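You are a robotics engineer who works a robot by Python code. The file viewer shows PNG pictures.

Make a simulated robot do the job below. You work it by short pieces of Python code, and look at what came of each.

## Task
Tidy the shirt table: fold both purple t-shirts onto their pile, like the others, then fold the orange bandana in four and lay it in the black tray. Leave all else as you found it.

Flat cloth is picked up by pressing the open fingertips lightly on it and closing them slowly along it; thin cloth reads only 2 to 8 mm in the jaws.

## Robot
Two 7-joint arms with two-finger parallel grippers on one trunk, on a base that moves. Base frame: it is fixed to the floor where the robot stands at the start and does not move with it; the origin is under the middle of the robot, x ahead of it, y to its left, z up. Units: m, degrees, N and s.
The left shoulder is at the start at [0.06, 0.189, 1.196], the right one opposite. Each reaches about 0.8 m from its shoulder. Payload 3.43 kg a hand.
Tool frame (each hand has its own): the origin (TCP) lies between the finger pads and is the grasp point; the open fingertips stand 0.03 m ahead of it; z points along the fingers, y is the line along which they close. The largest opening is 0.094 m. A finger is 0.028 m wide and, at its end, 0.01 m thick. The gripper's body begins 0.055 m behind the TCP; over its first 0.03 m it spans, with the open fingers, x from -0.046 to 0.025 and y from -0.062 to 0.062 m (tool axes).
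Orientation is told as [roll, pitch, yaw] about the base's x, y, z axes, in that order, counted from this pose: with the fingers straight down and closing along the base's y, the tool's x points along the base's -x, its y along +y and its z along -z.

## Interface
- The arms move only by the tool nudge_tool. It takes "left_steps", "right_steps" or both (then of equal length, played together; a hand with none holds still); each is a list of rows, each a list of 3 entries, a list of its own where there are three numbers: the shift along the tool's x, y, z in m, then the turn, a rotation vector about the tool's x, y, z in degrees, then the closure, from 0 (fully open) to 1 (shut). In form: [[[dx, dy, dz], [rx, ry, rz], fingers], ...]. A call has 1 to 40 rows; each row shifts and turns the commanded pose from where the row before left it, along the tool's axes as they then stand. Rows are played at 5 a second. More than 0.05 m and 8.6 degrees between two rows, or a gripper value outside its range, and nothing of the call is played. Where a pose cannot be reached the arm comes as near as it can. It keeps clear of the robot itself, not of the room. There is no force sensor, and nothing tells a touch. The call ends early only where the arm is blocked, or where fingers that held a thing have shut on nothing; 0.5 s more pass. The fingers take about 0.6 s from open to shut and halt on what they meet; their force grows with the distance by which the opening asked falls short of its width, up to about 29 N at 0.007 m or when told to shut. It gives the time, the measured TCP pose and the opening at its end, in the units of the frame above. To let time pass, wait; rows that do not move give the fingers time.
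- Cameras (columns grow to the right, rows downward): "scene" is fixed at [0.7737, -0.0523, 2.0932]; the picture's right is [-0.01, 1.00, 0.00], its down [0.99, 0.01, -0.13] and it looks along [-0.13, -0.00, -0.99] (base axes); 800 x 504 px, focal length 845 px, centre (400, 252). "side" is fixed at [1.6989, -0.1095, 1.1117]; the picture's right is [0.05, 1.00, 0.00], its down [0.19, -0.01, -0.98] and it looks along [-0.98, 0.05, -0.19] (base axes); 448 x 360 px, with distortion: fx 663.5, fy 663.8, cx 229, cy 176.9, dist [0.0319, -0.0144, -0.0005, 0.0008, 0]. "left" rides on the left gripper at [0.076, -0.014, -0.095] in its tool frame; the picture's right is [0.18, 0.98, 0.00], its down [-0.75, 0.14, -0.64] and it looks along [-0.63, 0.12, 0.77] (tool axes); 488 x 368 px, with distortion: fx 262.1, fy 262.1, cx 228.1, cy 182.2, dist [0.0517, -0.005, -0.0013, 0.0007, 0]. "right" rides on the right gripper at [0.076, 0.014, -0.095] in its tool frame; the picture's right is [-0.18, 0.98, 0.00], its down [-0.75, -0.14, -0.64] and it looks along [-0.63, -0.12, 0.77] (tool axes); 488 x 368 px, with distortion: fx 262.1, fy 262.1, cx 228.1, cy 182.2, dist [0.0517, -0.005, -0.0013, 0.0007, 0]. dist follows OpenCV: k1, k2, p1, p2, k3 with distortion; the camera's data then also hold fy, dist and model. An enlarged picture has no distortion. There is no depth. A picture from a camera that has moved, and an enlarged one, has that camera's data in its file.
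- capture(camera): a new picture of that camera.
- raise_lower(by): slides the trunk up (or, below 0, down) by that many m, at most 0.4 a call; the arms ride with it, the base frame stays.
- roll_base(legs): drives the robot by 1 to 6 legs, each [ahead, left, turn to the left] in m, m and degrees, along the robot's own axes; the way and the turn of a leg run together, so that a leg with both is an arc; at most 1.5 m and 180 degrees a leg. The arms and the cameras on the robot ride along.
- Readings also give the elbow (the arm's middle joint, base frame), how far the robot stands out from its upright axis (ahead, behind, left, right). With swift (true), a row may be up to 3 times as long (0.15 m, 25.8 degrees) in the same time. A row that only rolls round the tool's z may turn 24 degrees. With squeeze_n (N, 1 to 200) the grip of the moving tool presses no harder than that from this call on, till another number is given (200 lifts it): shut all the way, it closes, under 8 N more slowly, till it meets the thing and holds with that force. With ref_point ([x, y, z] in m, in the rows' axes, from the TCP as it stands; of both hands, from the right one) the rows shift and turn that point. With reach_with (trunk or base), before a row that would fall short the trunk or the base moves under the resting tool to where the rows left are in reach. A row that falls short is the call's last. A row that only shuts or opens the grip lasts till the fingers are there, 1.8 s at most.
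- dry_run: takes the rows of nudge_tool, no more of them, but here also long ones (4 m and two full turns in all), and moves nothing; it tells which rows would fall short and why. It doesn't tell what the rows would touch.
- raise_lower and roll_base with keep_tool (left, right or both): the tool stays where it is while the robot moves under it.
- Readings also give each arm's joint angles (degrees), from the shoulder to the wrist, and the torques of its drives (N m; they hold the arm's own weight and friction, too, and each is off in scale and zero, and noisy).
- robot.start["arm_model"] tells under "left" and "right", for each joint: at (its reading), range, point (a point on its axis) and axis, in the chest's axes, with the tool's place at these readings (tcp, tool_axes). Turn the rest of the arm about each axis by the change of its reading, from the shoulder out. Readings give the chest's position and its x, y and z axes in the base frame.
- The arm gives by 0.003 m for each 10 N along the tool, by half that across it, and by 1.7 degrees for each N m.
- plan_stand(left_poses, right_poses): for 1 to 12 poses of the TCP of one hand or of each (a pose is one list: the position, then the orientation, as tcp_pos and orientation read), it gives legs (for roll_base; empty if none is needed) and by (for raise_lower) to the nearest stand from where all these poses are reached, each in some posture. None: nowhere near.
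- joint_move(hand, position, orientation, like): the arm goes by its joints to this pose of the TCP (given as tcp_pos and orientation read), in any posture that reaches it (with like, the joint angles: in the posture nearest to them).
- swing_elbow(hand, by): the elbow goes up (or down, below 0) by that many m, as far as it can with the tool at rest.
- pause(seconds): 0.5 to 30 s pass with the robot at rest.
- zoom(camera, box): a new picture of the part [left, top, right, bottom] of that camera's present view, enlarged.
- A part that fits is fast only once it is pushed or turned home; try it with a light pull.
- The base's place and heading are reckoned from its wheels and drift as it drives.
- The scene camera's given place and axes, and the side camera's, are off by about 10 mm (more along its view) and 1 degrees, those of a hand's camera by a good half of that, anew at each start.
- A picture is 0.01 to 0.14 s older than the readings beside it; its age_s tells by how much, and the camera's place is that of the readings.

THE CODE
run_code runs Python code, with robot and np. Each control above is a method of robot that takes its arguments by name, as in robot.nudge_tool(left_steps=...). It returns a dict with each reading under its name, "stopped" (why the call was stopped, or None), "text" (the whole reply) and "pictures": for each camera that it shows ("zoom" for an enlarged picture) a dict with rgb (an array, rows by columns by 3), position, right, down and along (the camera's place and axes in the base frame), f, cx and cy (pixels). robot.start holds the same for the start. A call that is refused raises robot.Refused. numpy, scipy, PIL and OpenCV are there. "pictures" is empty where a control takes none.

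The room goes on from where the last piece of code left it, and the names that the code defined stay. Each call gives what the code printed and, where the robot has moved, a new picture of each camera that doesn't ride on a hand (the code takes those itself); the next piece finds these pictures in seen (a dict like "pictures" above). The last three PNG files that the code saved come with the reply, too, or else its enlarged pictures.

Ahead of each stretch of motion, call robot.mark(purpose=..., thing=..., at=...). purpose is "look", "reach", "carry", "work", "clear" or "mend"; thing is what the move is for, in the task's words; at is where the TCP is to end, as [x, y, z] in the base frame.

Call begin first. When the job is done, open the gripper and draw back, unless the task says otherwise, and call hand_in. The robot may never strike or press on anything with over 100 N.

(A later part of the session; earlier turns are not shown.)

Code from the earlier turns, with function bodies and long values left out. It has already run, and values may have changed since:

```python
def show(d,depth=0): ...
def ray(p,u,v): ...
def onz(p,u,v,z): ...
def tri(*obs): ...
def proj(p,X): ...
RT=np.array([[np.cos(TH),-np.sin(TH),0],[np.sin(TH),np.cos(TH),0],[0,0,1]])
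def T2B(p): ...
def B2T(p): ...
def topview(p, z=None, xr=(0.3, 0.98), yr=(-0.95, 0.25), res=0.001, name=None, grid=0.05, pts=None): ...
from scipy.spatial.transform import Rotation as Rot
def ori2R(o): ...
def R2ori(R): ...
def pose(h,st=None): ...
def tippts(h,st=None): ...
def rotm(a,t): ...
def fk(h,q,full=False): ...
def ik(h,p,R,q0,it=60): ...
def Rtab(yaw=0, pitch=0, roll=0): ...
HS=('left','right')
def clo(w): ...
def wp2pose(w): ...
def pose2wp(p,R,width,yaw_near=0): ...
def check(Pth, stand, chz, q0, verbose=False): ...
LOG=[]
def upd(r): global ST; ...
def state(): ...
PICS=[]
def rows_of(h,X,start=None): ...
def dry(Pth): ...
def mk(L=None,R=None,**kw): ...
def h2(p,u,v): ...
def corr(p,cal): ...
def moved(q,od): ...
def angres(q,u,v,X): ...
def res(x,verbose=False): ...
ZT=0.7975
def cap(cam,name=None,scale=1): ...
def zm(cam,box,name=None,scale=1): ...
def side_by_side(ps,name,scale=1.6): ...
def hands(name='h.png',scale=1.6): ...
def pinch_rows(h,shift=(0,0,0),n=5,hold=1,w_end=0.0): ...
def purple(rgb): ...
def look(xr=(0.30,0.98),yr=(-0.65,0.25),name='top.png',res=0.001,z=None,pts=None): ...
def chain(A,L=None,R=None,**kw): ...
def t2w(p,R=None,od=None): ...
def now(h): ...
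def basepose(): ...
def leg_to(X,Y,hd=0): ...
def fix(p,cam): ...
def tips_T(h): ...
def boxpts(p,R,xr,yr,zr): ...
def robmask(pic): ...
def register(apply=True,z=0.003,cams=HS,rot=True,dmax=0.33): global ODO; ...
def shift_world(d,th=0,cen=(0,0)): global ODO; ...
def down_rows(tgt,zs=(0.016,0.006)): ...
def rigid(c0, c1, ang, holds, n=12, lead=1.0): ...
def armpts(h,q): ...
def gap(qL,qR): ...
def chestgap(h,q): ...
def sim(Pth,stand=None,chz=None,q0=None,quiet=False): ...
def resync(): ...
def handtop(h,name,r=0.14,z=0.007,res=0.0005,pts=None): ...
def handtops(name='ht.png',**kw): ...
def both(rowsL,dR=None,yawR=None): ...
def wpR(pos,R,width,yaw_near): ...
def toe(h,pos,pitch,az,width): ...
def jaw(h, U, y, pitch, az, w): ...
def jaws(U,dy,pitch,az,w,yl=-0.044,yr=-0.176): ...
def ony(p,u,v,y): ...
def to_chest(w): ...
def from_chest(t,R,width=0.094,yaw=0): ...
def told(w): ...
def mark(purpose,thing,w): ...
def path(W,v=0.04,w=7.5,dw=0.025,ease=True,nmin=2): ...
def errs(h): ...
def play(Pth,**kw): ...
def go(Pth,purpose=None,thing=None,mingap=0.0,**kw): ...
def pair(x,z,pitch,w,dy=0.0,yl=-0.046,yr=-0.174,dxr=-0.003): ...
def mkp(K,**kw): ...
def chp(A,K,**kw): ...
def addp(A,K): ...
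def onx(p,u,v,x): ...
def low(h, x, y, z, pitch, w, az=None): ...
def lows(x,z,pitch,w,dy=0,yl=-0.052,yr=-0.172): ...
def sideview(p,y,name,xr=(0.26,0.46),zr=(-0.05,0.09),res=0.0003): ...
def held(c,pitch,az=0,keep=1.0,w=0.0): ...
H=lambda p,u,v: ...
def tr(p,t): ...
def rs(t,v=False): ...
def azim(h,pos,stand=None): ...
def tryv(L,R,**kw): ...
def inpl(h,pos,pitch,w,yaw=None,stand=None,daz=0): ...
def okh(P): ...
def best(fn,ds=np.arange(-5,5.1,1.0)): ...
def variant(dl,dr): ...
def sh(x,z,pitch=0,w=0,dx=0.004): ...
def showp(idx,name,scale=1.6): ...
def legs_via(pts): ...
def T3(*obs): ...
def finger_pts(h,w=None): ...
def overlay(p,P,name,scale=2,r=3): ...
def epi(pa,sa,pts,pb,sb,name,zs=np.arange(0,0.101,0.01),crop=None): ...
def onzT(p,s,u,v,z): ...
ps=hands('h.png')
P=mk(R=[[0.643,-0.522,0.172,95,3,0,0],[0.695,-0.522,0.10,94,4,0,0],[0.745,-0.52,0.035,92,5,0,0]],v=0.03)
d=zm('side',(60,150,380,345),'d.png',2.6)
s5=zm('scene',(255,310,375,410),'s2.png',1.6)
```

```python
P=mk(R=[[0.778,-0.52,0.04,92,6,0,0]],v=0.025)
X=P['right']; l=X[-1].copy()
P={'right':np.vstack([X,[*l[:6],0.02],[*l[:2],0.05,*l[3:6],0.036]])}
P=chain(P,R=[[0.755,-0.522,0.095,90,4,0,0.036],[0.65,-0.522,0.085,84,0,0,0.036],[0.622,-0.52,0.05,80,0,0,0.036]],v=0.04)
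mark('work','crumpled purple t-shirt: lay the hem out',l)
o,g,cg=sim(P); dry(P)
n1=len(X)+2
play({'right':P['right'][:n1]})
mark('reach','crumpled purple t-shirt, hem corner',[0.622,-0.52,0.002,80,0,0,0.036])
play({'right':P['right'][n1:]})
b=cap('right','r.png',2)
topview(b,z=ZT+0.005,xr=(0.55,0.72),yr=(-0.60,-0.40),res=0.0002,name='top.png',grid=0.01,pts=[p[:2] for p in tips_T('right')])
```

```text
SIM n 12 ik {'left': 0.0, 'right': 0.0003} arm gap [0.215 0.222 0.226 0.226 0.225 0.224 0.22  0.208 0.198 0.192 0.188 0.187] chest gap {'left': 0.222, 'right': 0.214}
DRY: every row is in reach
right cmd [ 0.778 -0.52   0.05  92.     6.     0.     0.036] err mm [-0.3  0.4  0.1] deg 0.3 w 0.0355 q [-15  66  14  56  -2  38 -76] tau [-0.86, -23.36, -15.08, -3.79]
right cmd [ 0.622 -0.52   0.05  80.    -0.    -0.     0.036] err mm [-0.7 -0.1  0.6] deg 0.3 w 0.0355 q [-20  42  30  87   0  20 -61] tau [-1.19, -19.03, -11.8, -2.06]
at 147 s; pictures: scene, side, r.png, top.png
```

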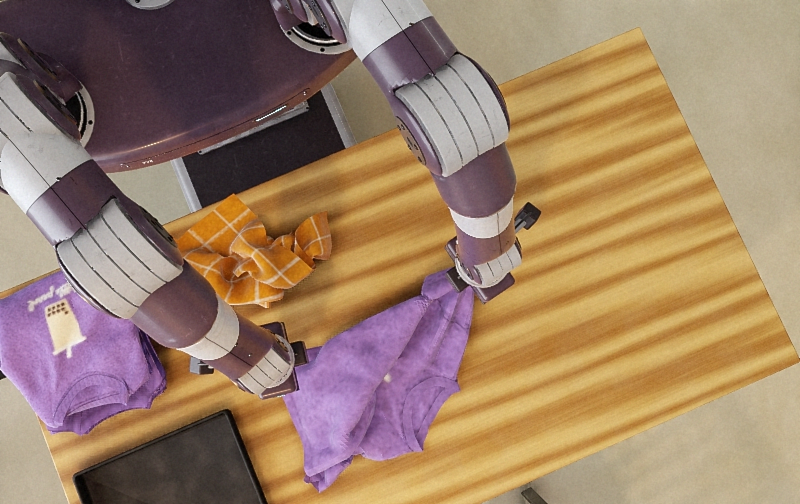

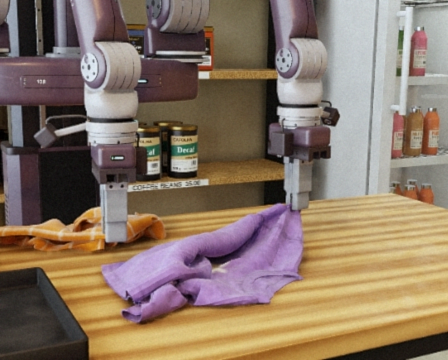

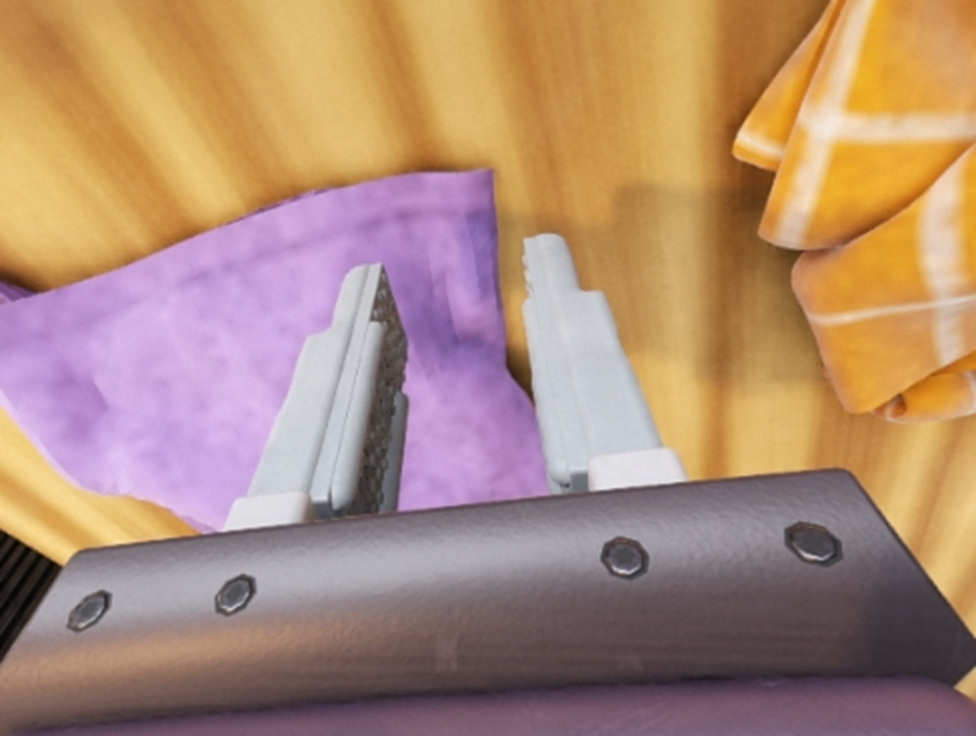

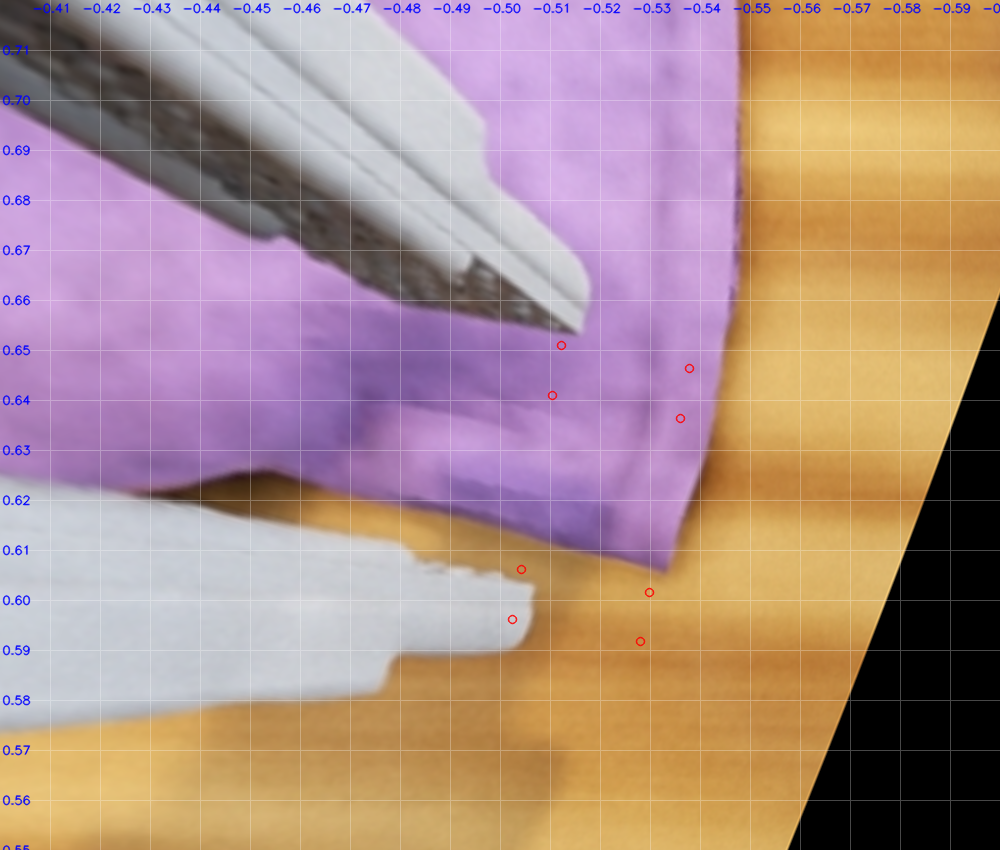

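```python
tg=[0.633,-0.5205,0.0012,77,0,0,0.036]
P=mk(R=down_rows(tg,(0.02,0.007)),v=0.025)
go(P)
n_=np.array([0.974,-0.225])
X=pinch_rows('right',shift=(*(0.012*n_),0),n=5,hold=1); X[:,2]=0.0008
play({'right':X})
b=zm('right',(130,40,330,200),'zr.png',2)
for i,l in enumerate(LOG[:45]):
    if 'left_tcp_pos' not in l: continue
    out=[]
    for h in HS:
        R=Rot.from_euler('xyz',l[h+'_orientation'],degrees=True).as_matrix()@np.diag([-1,1,-1.])
        f=B2T(np.array(l[h+'_tcp_pos'])+0.03*R[:,2]); z=RT.T@R[:,2]; y=RT.T@R[:,1]
        out.append('%.3f %.3f %.3f yaw %4d pit %3d w %.4f'%(f[0],f[1],f[2]-ZT,np.degrees(np.arctan2(-y[0],y[1])),np.degrees(np.arcsin(z[0])),l[h+'_width']))
    print(i,l['time'],np.round(B2T([*l['robot x, y, heading'][:2],0])[:2],2),' | '.join(out))
```

```text
SIM n 4 ik {'left': 0.0, 'right': 0.0001} arm gap [0.188 0.191 0.194 0.196] chest gap {'left': 0.222, 'right': 0.208}
DRY: every row is in reach
right cmd [ 0.633 -0.52   0.001 77.    -0.    -0.     0.036] err mm [-0.2  0.5  3.9] deg 0.4 w 0.0354 q [-20  51  30  80  -1  18 -58] tau [-1.1, -16.01, -8.97, -1.7]
right cmd [ 0.645 -0.523  0.001 77.    -0.    -0.     0.   ] err mm [-1.3  1.4  4.3] deg 0.3 w 0.0038 q [-19  53  29  78  -1  20 -59] tau [0.11, -14.71, -9.49, -2.23]
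0 1.8 [-0.   -0.12] 0.452 0.011 0.136 yaw    0 pit   0 w 0.0940 | 0.334 -0.351 0.151 yaw    0 pit   0 w 0.0940
1 5.8 [-0.   -0.12] 0.416 0.040 0.043 yaw  -89 pit   0 w 0.0410 | 0.504 -0.262 0.043 yaw   90 pit   0 w 0.0371
2 6.7 [-0.   -0.12] 0.421 0.024 0.003 yaw  -89 pit   0 w 0.0410 | 0.509 -0.276 0.005 yaw   90 pit   0 w 0.0371
3 8.1 [-0.   -0.12] 0.433 0.025 0.003 yaw  -89 pit   0 w 0.0043 | 0.520 -0.276 0.005 yaw   89 pit   0 w 0.0040
4 12.0 [-0.   -0.12] 0.354 0.025 0.486 yaw  -90 pit  26 w 0.0042 | 0.355 -0.270 0.401 yaw   90 pit  21 w 0.0040
5 16.5 [-0.   -0.12] 0.709 0.024 0.205 yaw  -90 pit  31 w 0.0042 | 0.688 -0.277 0.127 yaw   90 pit  28 w 0.0040
6 22.2 [ 0.2  -0.12] 0.711 0.022 0.205 yaw  -90 pit  32 w 0.0042 | 0.688 -0.279 0.126 yaw   89 pit  27 w 0.0040
7 25.1 [ 0.2  -0.12] 0.874 0.025 0.065 yaw  -90 pit  25 w 0.0042 | 0.804 -0.276 0.025 yaw   89 pit  14 w 0.0040
8 27.8 [ 0.2  -0.12] 0.681 0.031 0.014 yaw  -90 pit   0 w 0.0040 | 0.762 -0.276 0.013 yaw   89 pit   0 w 0.0040
9 30.5 [ 0.2  -0.12] 0.489 0.020 0.060 yaw  -90 pit   0 w 0.0400 | 0.564 -0.280 0.060 yaw   90 pit   0 w 0.0350
10 31.6 [ 0.2  -0.12] 0.484 0.019 0.004 yaw  -89 pit   0 w 0.0371 | 0.560 -0.282 0.005 yaw   89 pit   0 w 0.0348
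11 33.0 [ 0.2  -0.12] 0.499 0.020 0.004 yaw  -89 pit   0 w 0.0032 | 0.573 -0.281 0.005 yaw   90 pit   0 w 0.0030
12 35.9 [ 0.2  -0.12] 0.725 0.026 0.024 yaw  -89 pit  -5 w 0.0032 | 0.656 -0.282 0.015 yaw   90 pit -17 w 0.0030
13 38.2 [ 0.2  -0.12] 0.763 0.009 0.091 yaw  -89 pit   3 w 0.0403 | 0.678 -0.297 0.081 yaw   90 pit   0 w 0.0400
14 39.9 [ 0.2  -0.12] 0.703 0.034 0.007 yaw  -89 pit   0 w 0.0940 | 0.703 -0.222 0.008 yaw   90 pit   0 w 0.0920
15 42.1 [ 0.2  -0.12] 0.596 -0.019 0.006 yaw  -58 pit   0 w 0.0939 | 0.729 -0.238 0.007 yaw  121 pit   0 w 0.0919
16 46.0 [ 0.2  -0.12] 0.412 -0.112 0.007 yaw   -3 pit   0 w 0.0940 | 0.665 -0.134 0.008 yaw  175 pit   0 w 0.0920
17 46.8 [ 0.2  -0.12] 0.412 -0.112 0.007 yaw   -3 pit   0 w 0.0940 | 0.665 -0.134 0.008 yaw  175 pit   0 w 0.0920
18 51.1 [ 0.2  -0.12] 0.693 -0.063 0.052 yaw  -94 pit   0 w 0.0371 | 0.690 -0.202 0.055 yaw   85 pit   0 w 0.0380
19 52.5 [ 0.2  -0.12] 0.698 -0.066 0.005 yaw  -92 pit   0 w 0.0371 | 0.698 -0.199 0.007 yaw   87 pit   0 w 0.0368
20 53.8 [ 0.2  -0.12] 0.684 -0.065 0.005 yaw  -92 pit   0 w 0.0090 | 0.685 -0.198 0.007 yaw   87 pit   0 w 0.0083
21 56.0 [ 0.2  -0.12] 0.598 -0.060 0.126 yaw  -92 pit  14 w 0.0087 | 0.596 -0.191 0.125 yaw   87 pit  14 w 0.0075
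22 58.0 [ 0.01 -0.11] 0.406 -0.053 0.127 yaw  -93 pit  15 w 0.0087 | 0.403 -0.184 0.126 yaw   86 pit  14 w 0.0075
23 59.5 [ 0.01 -0.11] 0.391 -0.050 0.014 yaw  -93 pit  15 w 0.0086 | 0.388 -0.181 0.015 yaw   86 pit  15 w 0.0078
24 62.1 [ 0.01 -0.11] 0.337 -0.047 0.024 yaw  -93 pit  24 w 0.0086 | 0.336 -0.179 0.025 yaw   86 pit  24 w 0.0075
25 64.6 [-0.08 -0.12] 0.338 -0.047 0.024 yaw  -93 pit  24 w 0.0086 | 0.336 -0.179 0.024 yaw   86 pit  25 w 0.0075
26 70.5 [-0.08 -0.12] 0.275 -0.026 0.019 yaw -109 pit  31 w 0.0940 | 0.273 -0.198 0.020 yaw  108 pit  33 w 0.0937
27 73.9 [-0.08 -0.12] 0.276 -0.026 0.019 yaw -109 pit  31 w 0.0940 | 0.261 -0.200 0.012 yaw  104 pit  36 w 0.0937
28 75.9 [-0.08 -0.12] 0.382 -0.049 0.014 yaw -108 pit  28 w 0.0000 | 0.382 -0.177 0.015 yaw  108 pit  28 w 0.0000
29 77.1 [-0.08 -0.12] 0.404 -0.048 0.013 yaw -108 pit  28 w 0.0000 | 0.402 -0.177 0.014 yaw  108 pit  28 w 0.0000
30 80.1 [-0.08 -0.12] 0.288 -0.028 -0.003 yaw -108 pit  64 w 0.0939 | 0.286 -0.198 -0.004 yaw  108 pit  64 w 0.0939
31 82.7 [-0.08 -0.12] 0.349 -0.057 0.039 yaw -107 pit  69 w 0.0848 | 0.351 -0.174 0.039 yaw  108 pit  70 w 0.0848
32 85.2 [-0.08 -0.12] 0.338 -0.055 0.006 yaw -107 pit  69 w 0.0087 | 0.347 -0.175 0.009 yaw  107 pit  70 w 0.0094
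33 87.9 [-0.08 -0.12] 0.280 -0.056 0.259 yaw  -92 pit  22 w 0.0083 | 0.286 -0.175 0.252 yaw   92 pit  22 w 0.0091
34 92.5 [ 0.06 -0.8 ] 0.424 -0.740 0.259 yaw  -92 pit  22 w 0.0083 | 0.431 -0.859 0.252 yaw   93 pit  22 w 0.0091
35 96.1 [ 0.06 -0.8 ] 0.540 -0.751 0.082 yaw  -92 pit -22 w 0.0082 | 0.534 -0.871 0.076 yaw   92 pit -23 w 0.0094
36 98.1 [ 0.06 -0.8 ] 0.605 -0.752 0.118 yaw  -93 pit  -5 w 0.0940 | 0.602 -0.871 0.107 yaw   91 pit  -6 w 0.0939
37 101.5 [ 0.06 -0.8 ] 0.401 -0.664 0.230 yaw  -99 pit  37 w 0.0598 | 0.397 -0.944 0.230 yaw   98 pit  36 w 0.0598
38 105.1 [ 0.06 -0.8 ] 0.551 -0.744 0.110 yaw  -90 pit   0 w 0.0419 | 0.556 -0.879 0.109 yaw   89 pit   0 w 0.0438
39 106.2 [ 0.06 -0.8 ] 0.551 -0.743 0.072 yaw  -90 pit   0 w 0.0419 | 0.557 -0.879 0.073 yaw   89 pit   0 w 0.0437
40 107.8 [ 0.06 -0.8 ] 0.536 -0.743 0.072 yaw  -90 pit   0 w 0.0035 | 0.539 -0.878 0.074 yaw   89 pit   0 w 0.0061
41 110.3 [ 0.06 -0.8 ] 0.313 -0.740 0.205 yaw  -90 pit   0 w 0.0034 | 0.315 -0.875 0.206 yaw   89 pit   0 w 0.0055
42 111.9 [ 0.02 -0.8 ] 0.262 -0.740 0.206 yaw  -90 pit   0 w 0.0034 | 0.264 -0.875 0.206 yaw   89 pit   0 w 0.0055
43 114.1 [ 0.02 -0.8 ] 0.461 -0.742 0.288 yaw  -90 pit   0 w 0.0034 | 0.463 -0.877 0.287 yaw   89 pit   0 w 0.0055
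44 117.8 [ 0.02 -0.8 ] 0.518 -0.743 0.097 yaw  -90 pit   0 w 0.0034 | 0.521 -0.878 0.097 yaw   89 pit   0 w 0.0055
at 150 s; pictures: scene, side, zr.png
```

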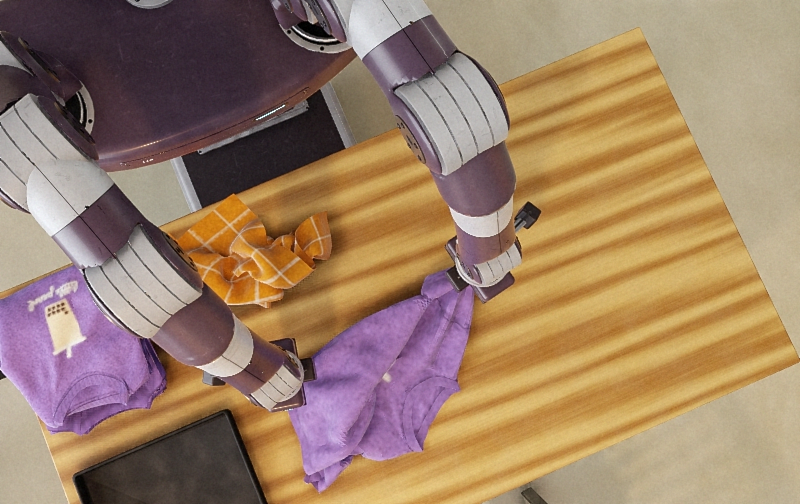

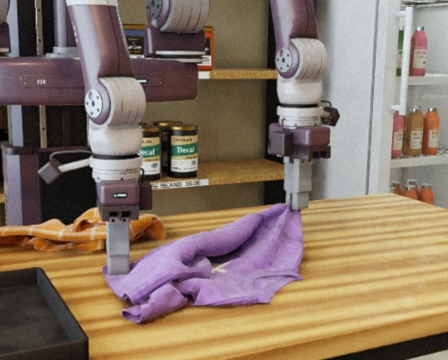

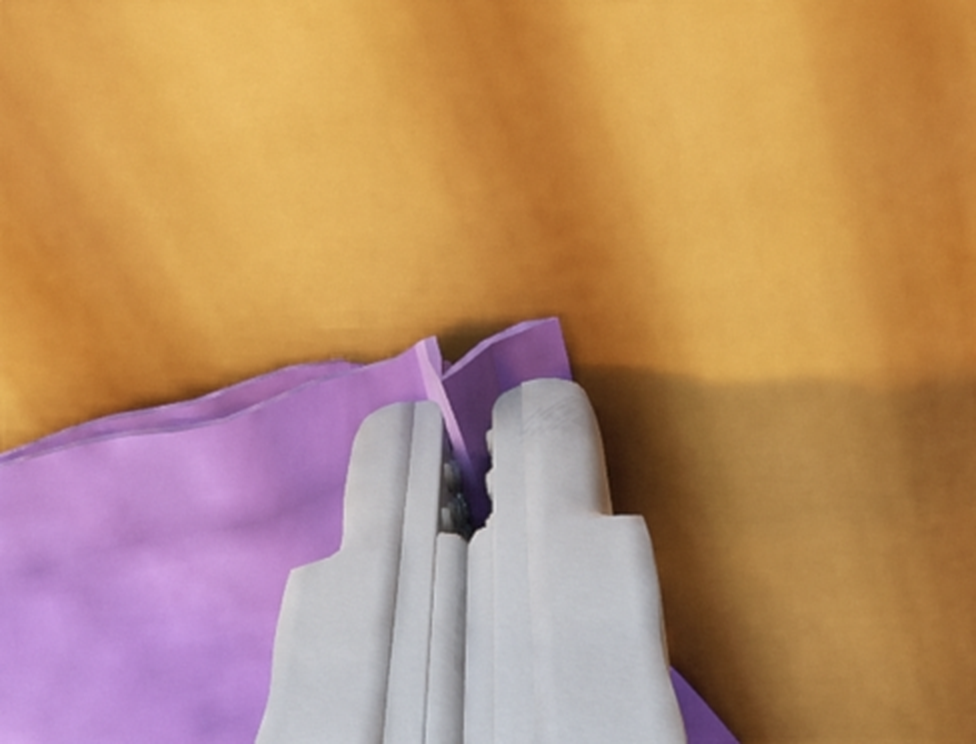

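```python
print(np.round(Rtab(-90,25,20),2))
print(LOG[4]['left_joint angles'],LOG[4]['right_joint angles'])
K=[([0.62,-0.215,0.10,-72,2,3,0],[0.635,-0.522,0.03,82,0,0,0]),
   ([0.61,-0.205,0.28,-82,12,12,0],[0.615,-0.518,0.19,88,10,0,0]),
   ([0.585,-0.20,0.50,-90,26,18,0],[0.585,-0.515,0.41,90,21,0,0])]
P=mkp(K,v=0.04); o,g,cg=sim(P); print(np.round(o['left'][1]).astype(int)); print(np.round(o['right'][1][-1]))
```

```text
[[-0.    0.91  0.42]
 [ 0.94 -0.14  0.31]
 [ 0.34  0.4  -0.85]]
[-14.4, -18.5, -3.5, 123.0, -8.0, 53.1, -72.6] [-9.6, -18.7, 7.9, 128.7, -5.8, 40.6, -76.6]
SIM n 13 ik {'left': 0.0011, 'right': 0.0002} arm gap [0.199 0.199 0.197 0.195 0.193 0.191 0.189 0.185 0.183 0.18  0.178 0.175
 0.175] chest gap {'left': 0.009, 'right': 0.039}
[[  9  35  33  94  -3  17 -81]
 [  8  29  32  98 -10  18 -69]
 [  7  22  32 102 -16  20 -65]
 [  6  15  31 105 -19  23 -64]
 [  5   9  29 108 -21  25 -65]
 [  5   4  27 111 -22  29 -68]
 [  4  -1  24 113 -22  32 -70]
 [  4  -5  21 114 -22  36 -73]
 [  3  -9  18 114 -22  40 -76]
 [  3 -13  15 114 -21  45 -80]
 [  3 -15  12 113 -20  49 -83]
 [  3 -16   7 112 -19  52 -87]
 [  3  -8 -12 121 -19  53 -88]]
[-29.  -8.  14. 108. -13.  48. -55.]
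at 150 s; pictures: none, as the robot has not moved
```

```python
K=[([0.622,-0.215,0.10,-72,2,3,0],[0.638,-0.522,0.03,82,0,0,0]),
   ([0.615,-0.205,0.28,-82,14,12,0],[0.618,-0.518,0.19,88,10,0,0]),
   ([0.60,-0.20,0.50,-90,31,18,0],[0.60,-0.515,0.41,90,23,0,0])]
P=mkp(K,v=0.04)
go(P,'work','crumpled purple t-shirt: lift it to hang out')
d=cap('side','d.png',2.5)
ps=hands('h.png')
```

```text
SIM n 13 ik {'left': 0.0001, 'right': 0.0002} arm gap [0.199 0.199 0.197 0.195 0.193 0.191 0.189 0.186 0.183 0.181 0.179 0.177
 0.177] chest gap {'left': 0.008, 'right': 0.043}
DRY: every row is in reach
left cmd [  0.6  -0.2   0.5 -90.   31.   18.    0. ] err mm [-1.   0.9 -0.2] deg 0.4 w 0.0036 q [  3 -19   8 112 -20  47 -88] tau [-1.31, -4.78, -9.22, -7.91]
right cmd [ 0.6   -0.515  0.41  90.    23.    -0.     0.   ] err mm [-0.7  1.   0.4] deg 0.3 w 0.0036 q [-28  -8  17 106 -15  46 -54] tau [-0.45, -8.34, -11.25, -4.71]
at 154 s; pictures: scene, side, d.png, h.png
```

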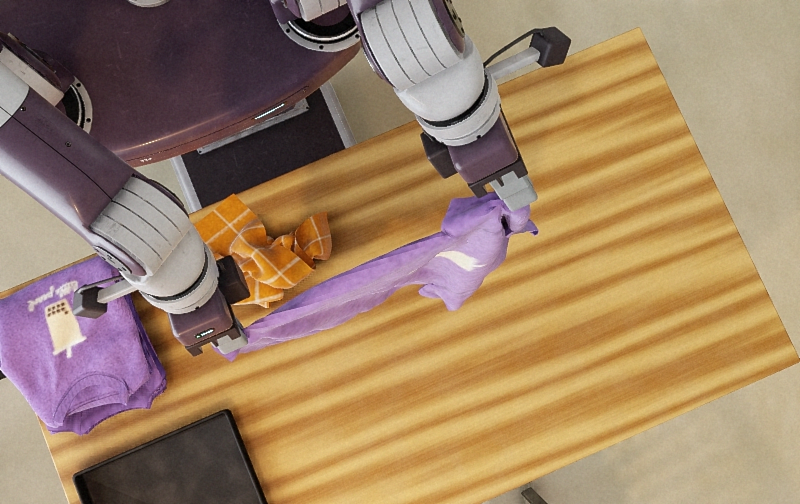

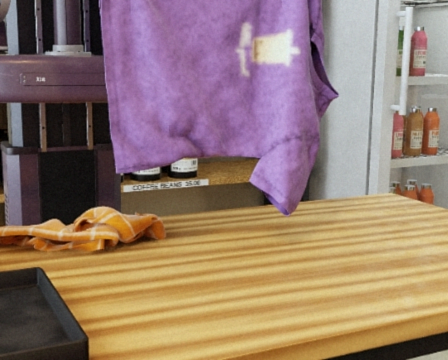

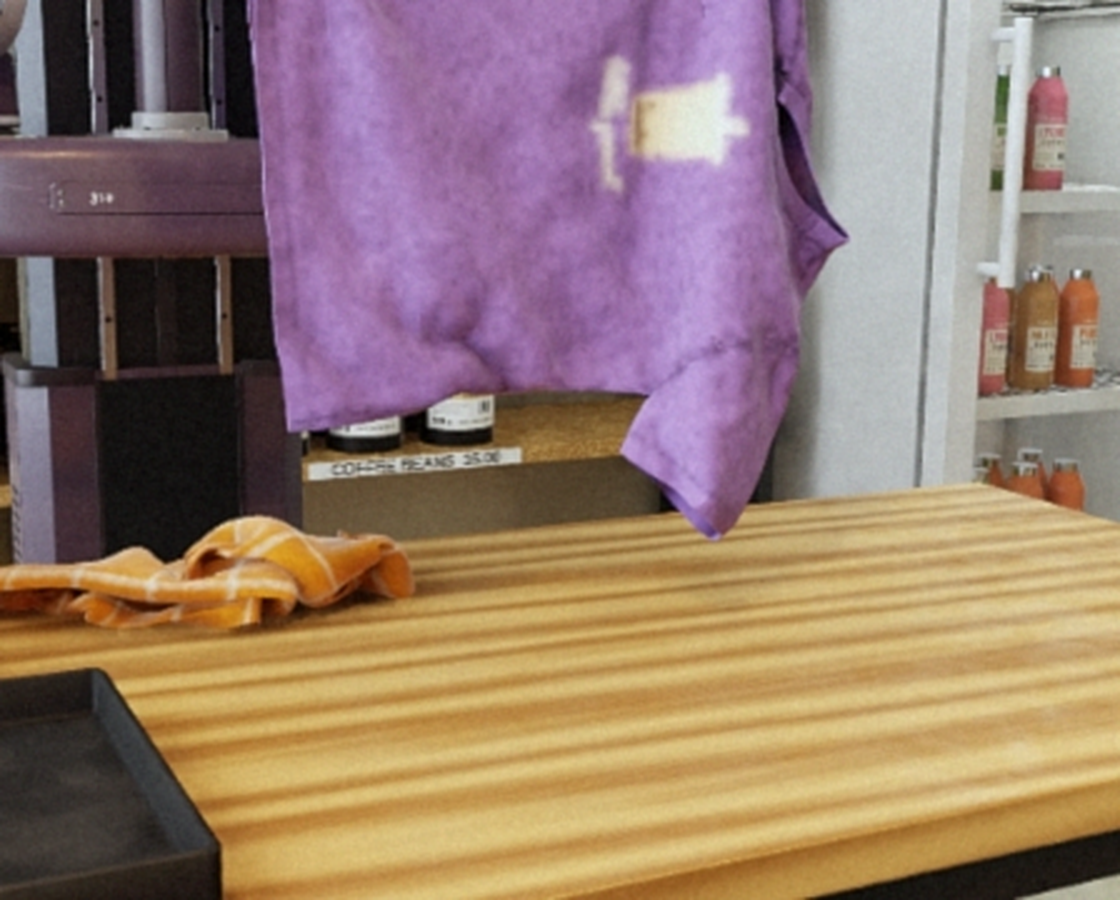

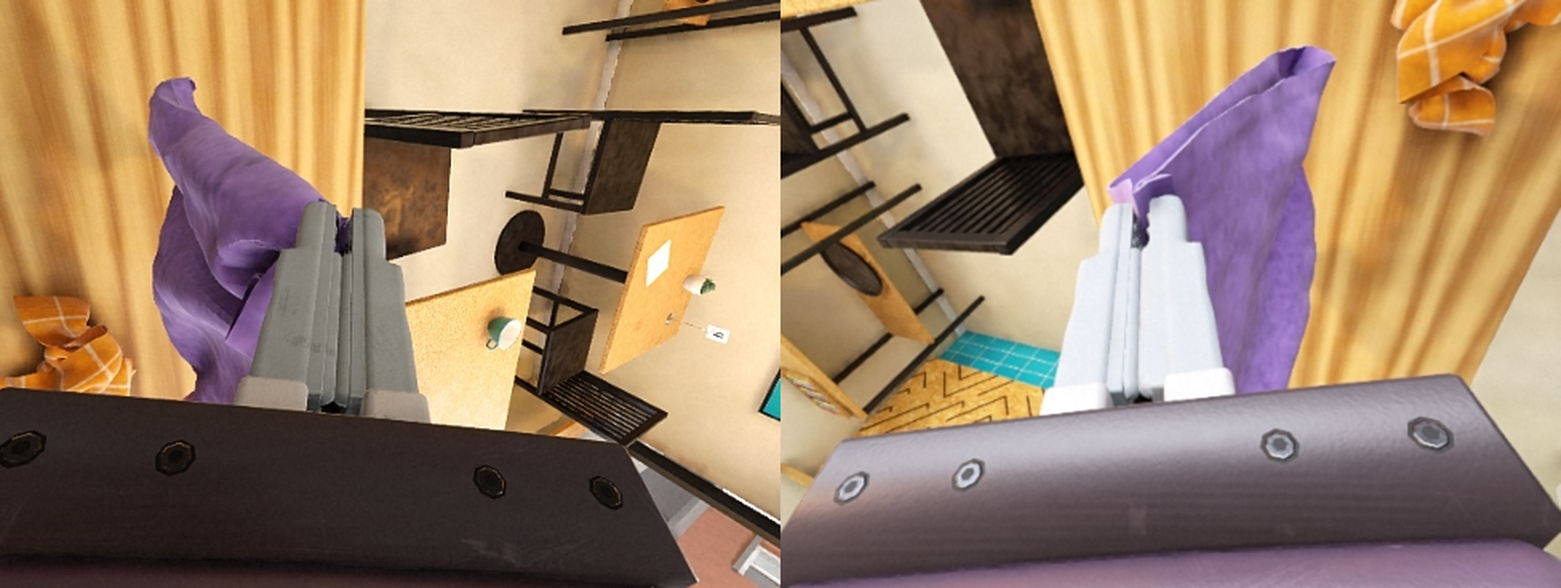

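```python
robot.mark(purpose='carry',thing='purple t-shirt, to the free part of the table',at=[float(v) for v in told([0.41,0.03,0.5,-90,31,18,0])[0]])
r=upd(robot.roll_base(legs=[leg_to(0.0,-0.232,0)]))
resync(); state()
d=cap('side','d.png',2.5)
s=look((0.25,0.95),(-0.50,0.25),'top.png',0.0008,0.0)
ps=hands('h.png')
```

```text
t 156.7 base [-0.007 -0.229  0.17 ] chest z 1.1988
left [  0.3961   0.038    0.4999 -88.8169  30.664   18.6064   0.0036] q [3.4, -18.7, 7.9, 112.8, -19.5, 46.9, -88.0] tau [-1.12, -5.79, -9.42, -7.94, -0.43, -0.95, -0.08]
right [ 0.4017 -0.2766  0.4107 90.9445 22.9002  0.1675  0.0036] q [-28.5, -8.5, 17.1, 106.4, -14.9, 45.5, -53.8] tau [-0.68, -9.14, -11.06, -4.62, -0.35, -0.16, -0.08]
at 158 s; pictures: scene, side, d.png, top.png, h.png
```

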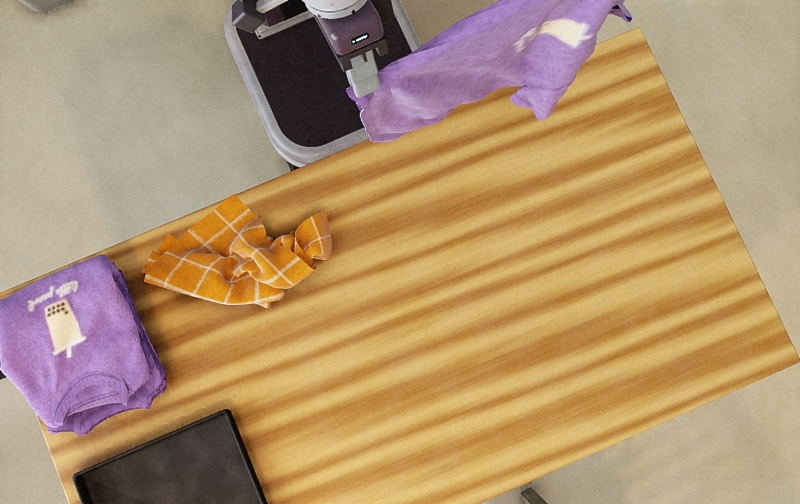

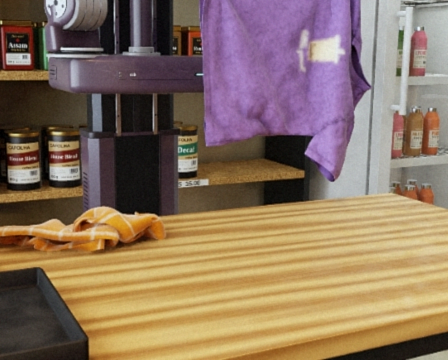

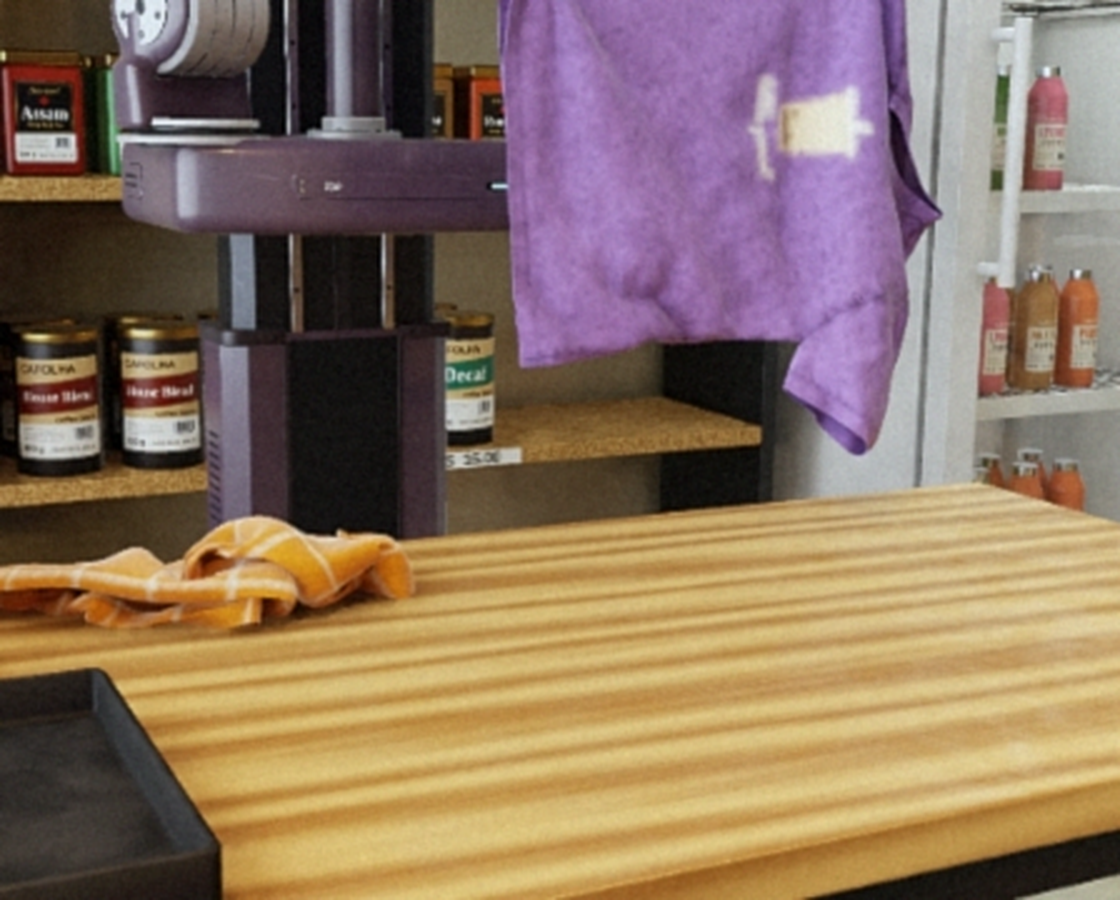

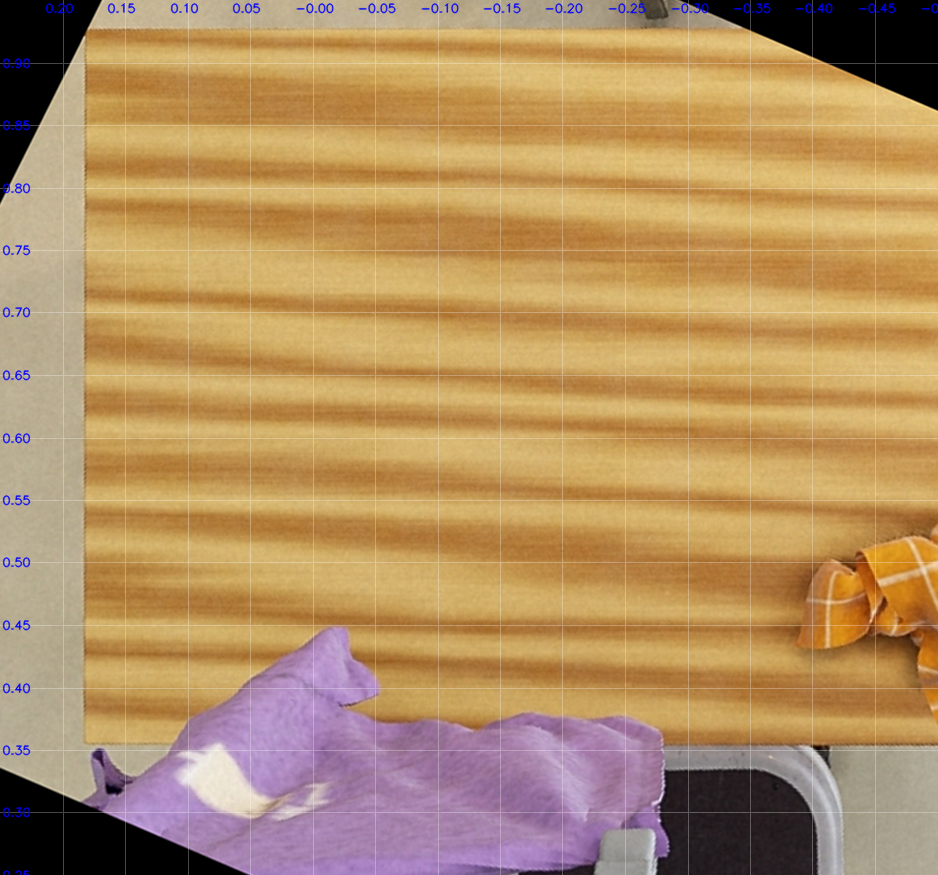

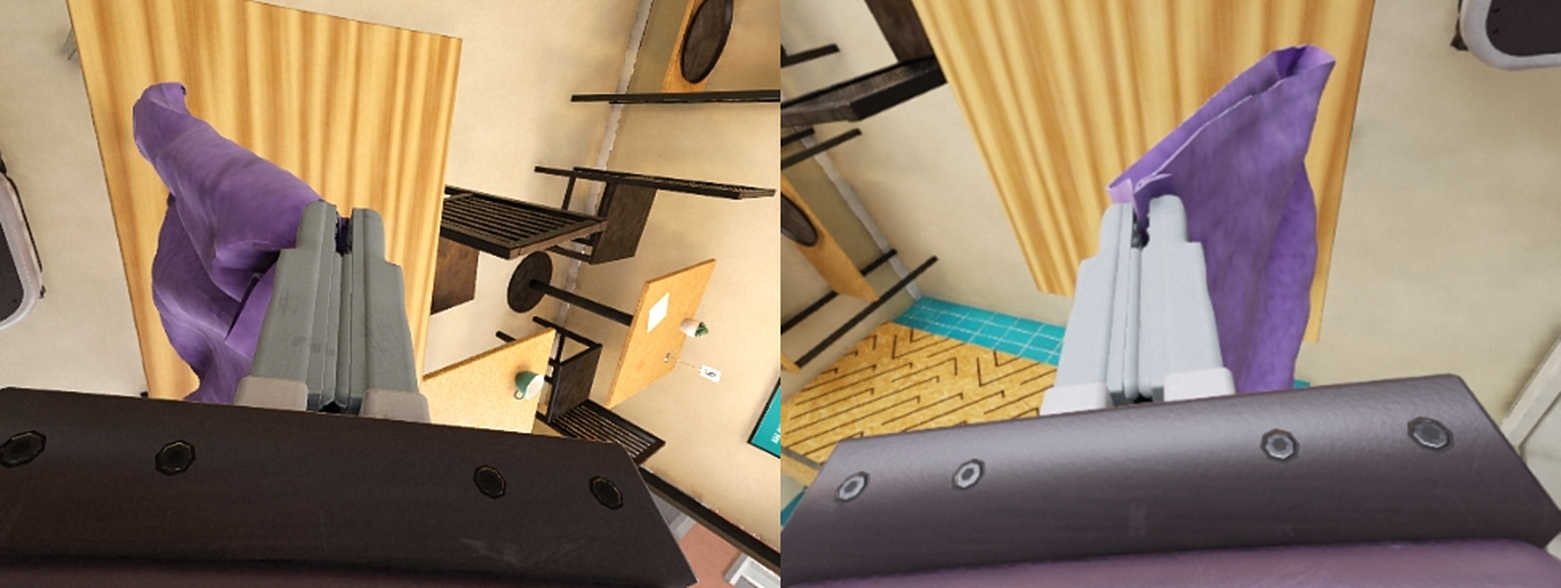

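```python
print(T3((d,2.5,862,452),(s,1,541,119)))
K=[([0.425,0.036,0.458,-90,30,18,0],[0.428,-0.278,0.368,90,23,0,0]),
   ([0.49,0.035,0.44,-90,30,18,0],[0.488,-0.279,0.35,90,23,0,0]),
   ([0.555,0.035,0.42,-91,30,17,0],[0.548,-0.28,0.33,90,24,0,0]),
   ([0.635,0.035,0.345,-93,31,16,0],[0.622,-0.28,0.256,90,26,0,0]),
   ([0.70,0.035,0.25,-95,33,15,0],[0.684,-0.28,0.163,90,28,0,0])]
P=mkp(K,v=0.028)
go(P,'work','purple t-shirt: lay it out face down')
d=zm('side',(150,60,448,300),'d.png',2.5)
s=look((0.33,0.95),(-0.42,0.22),'top.png',0.0007,0.003)
ps=hands('h.png')
```

```text
(array([ 0.4499, -0.0272,  0.0584]), array([12.2, 12.2]))
SIM n 16 ik {'left': 0.0003, 'right': 0.0} arm gap (0.175, 3) chest gap {'left': 0.011, 'right': 0.048}
DRY: every row is in reach
left cmd [  0.7     0.035   0.25  -95.     33.     15.      0.   ] err mm [ 0.6 -0.8 -0.1] deg 0.3 w 0.0036 q [  3  48  12  63 -27  25 -80] tau [-0.84, -25.75, -15.47, -7.19]
right cmd [ 0.684 -0.28   0.163 90.    28.    -0.     0.   ] err mm [ 0.2 -0.9 -0.5] deg 0.1 w 0.0036 q [-15  59  12  54 -15  28 -64] tau [-0.83, -24.73, -15.56, -4.18]
at 163 s; pictures: scene, side, d.png, top.png, h.png
```

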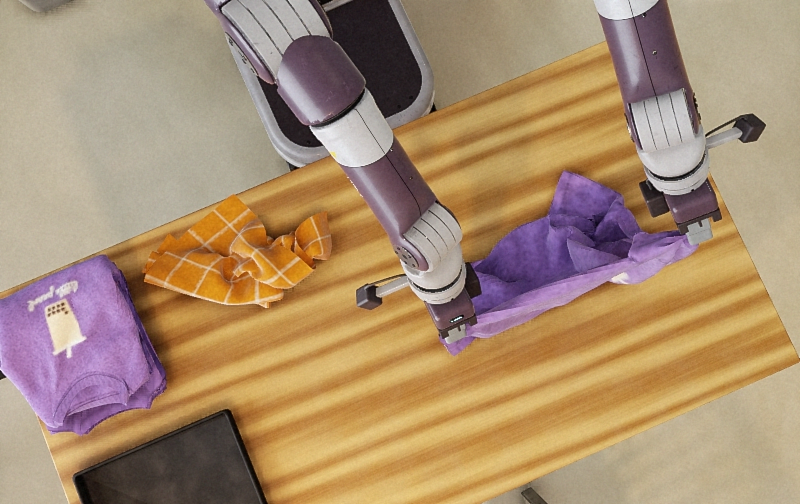

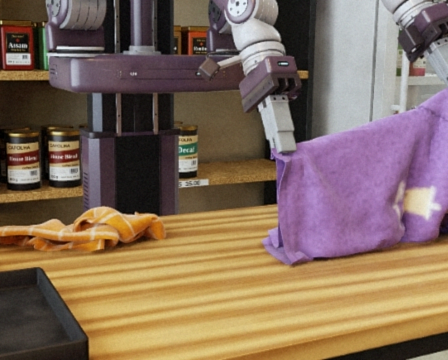

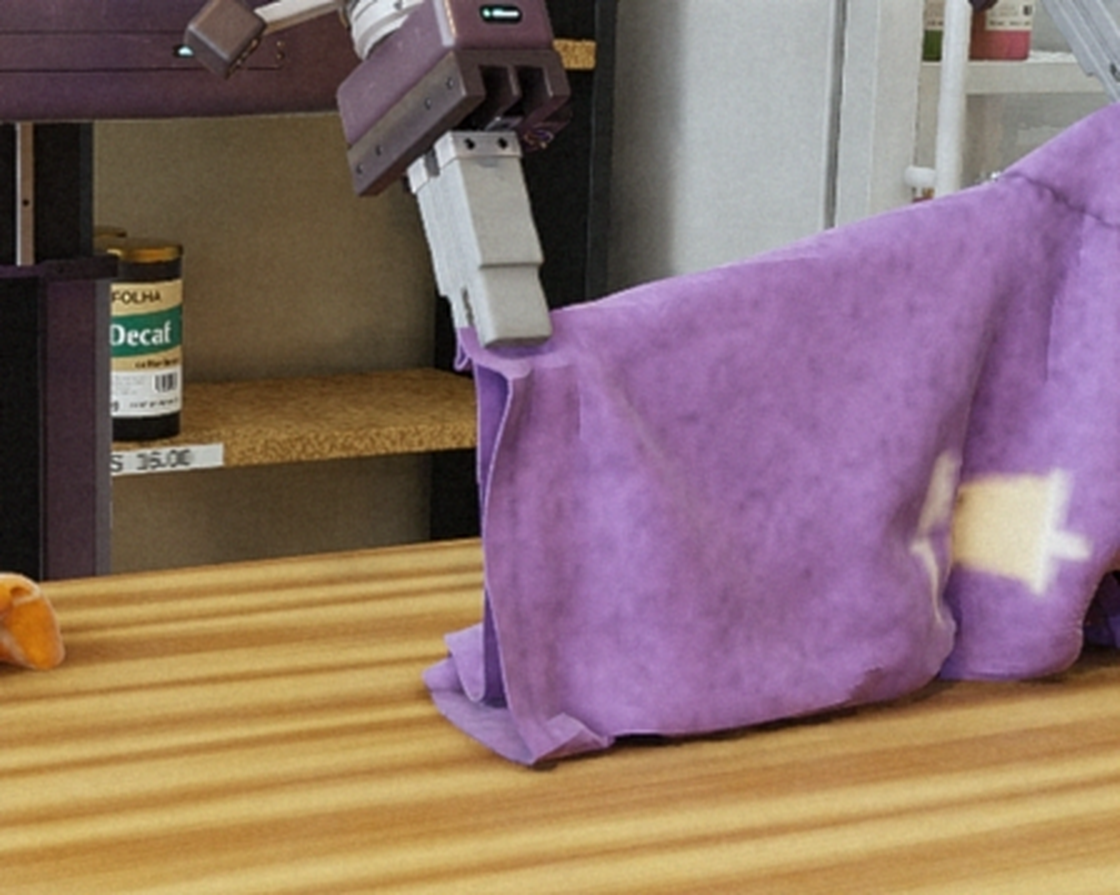

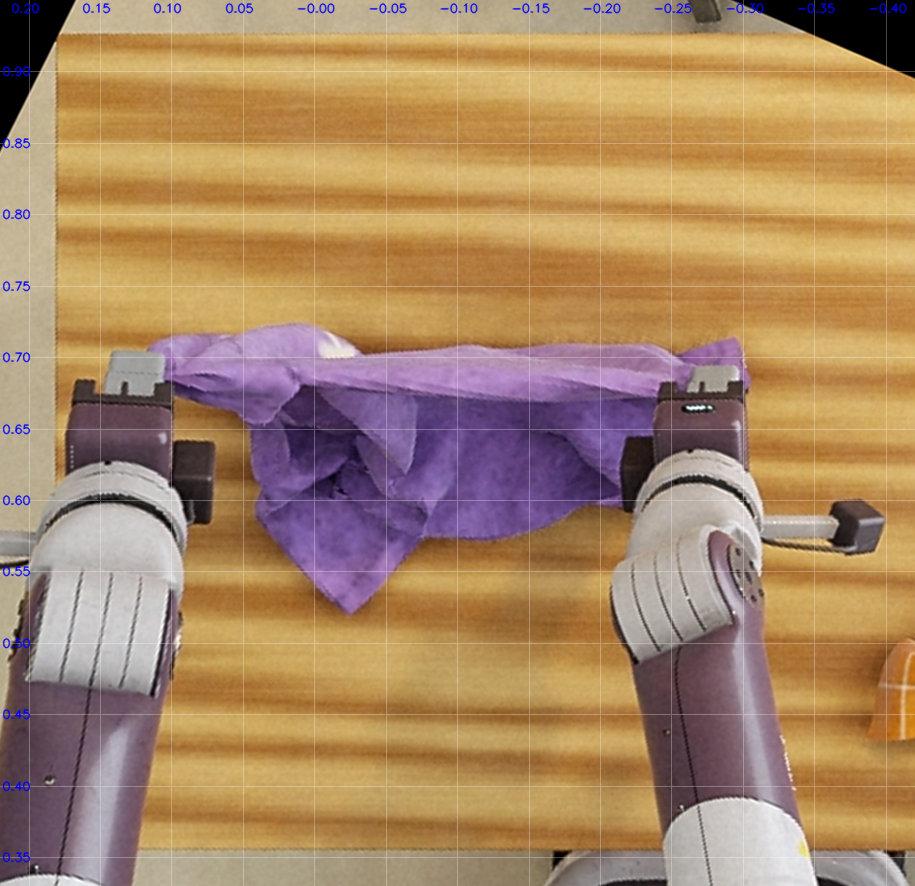

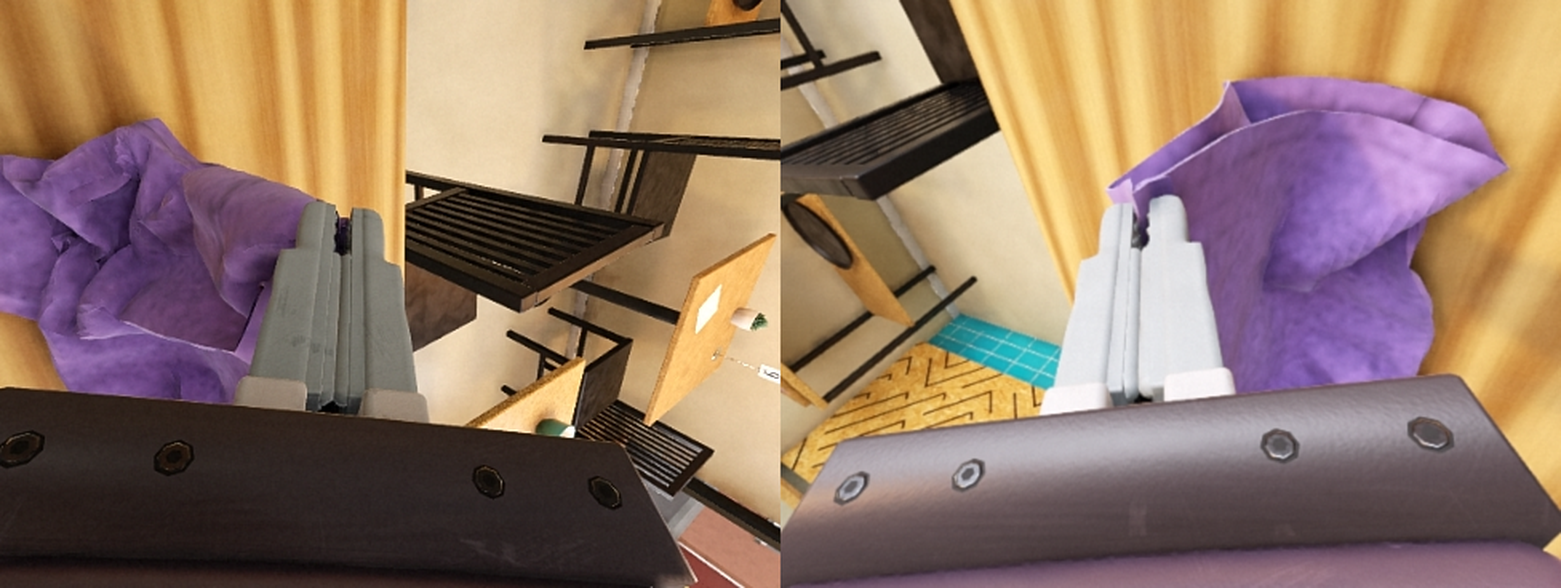

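```python
print([(i,p['rgb'].shape[1]) for i,p in enumerate(PICS[:36])])
showp([27,28],'o1.png')
s6=zm('scene',(500,150,720,310),'s2.png',2)
a=zm('left',(0,40,240,260),'zl.png',2.5)
```

```text
[(0, 488), (1, 488), (2, 800), (3, 448), (4, 488), (5, 488), (6, 800), (7, 488), (8, 488), (9, 800), (10, 448), (11, 488), (12, 488), (13, 488), (14, 488), (15, 488), (16, 488), (17, 448), (18, 800), (19, 800), (20, 800), (21, 800), (22, 800), (23, 800), (24, 800), (25, 800), (26, 800), (27, 488), (28, 488), (29, 800), (30, 488), (31, 488), (32, 800), (33, 488), (34, 488), (35, 800)]
at 163 s; pictures: o1.png, s2.png, zl.png
```

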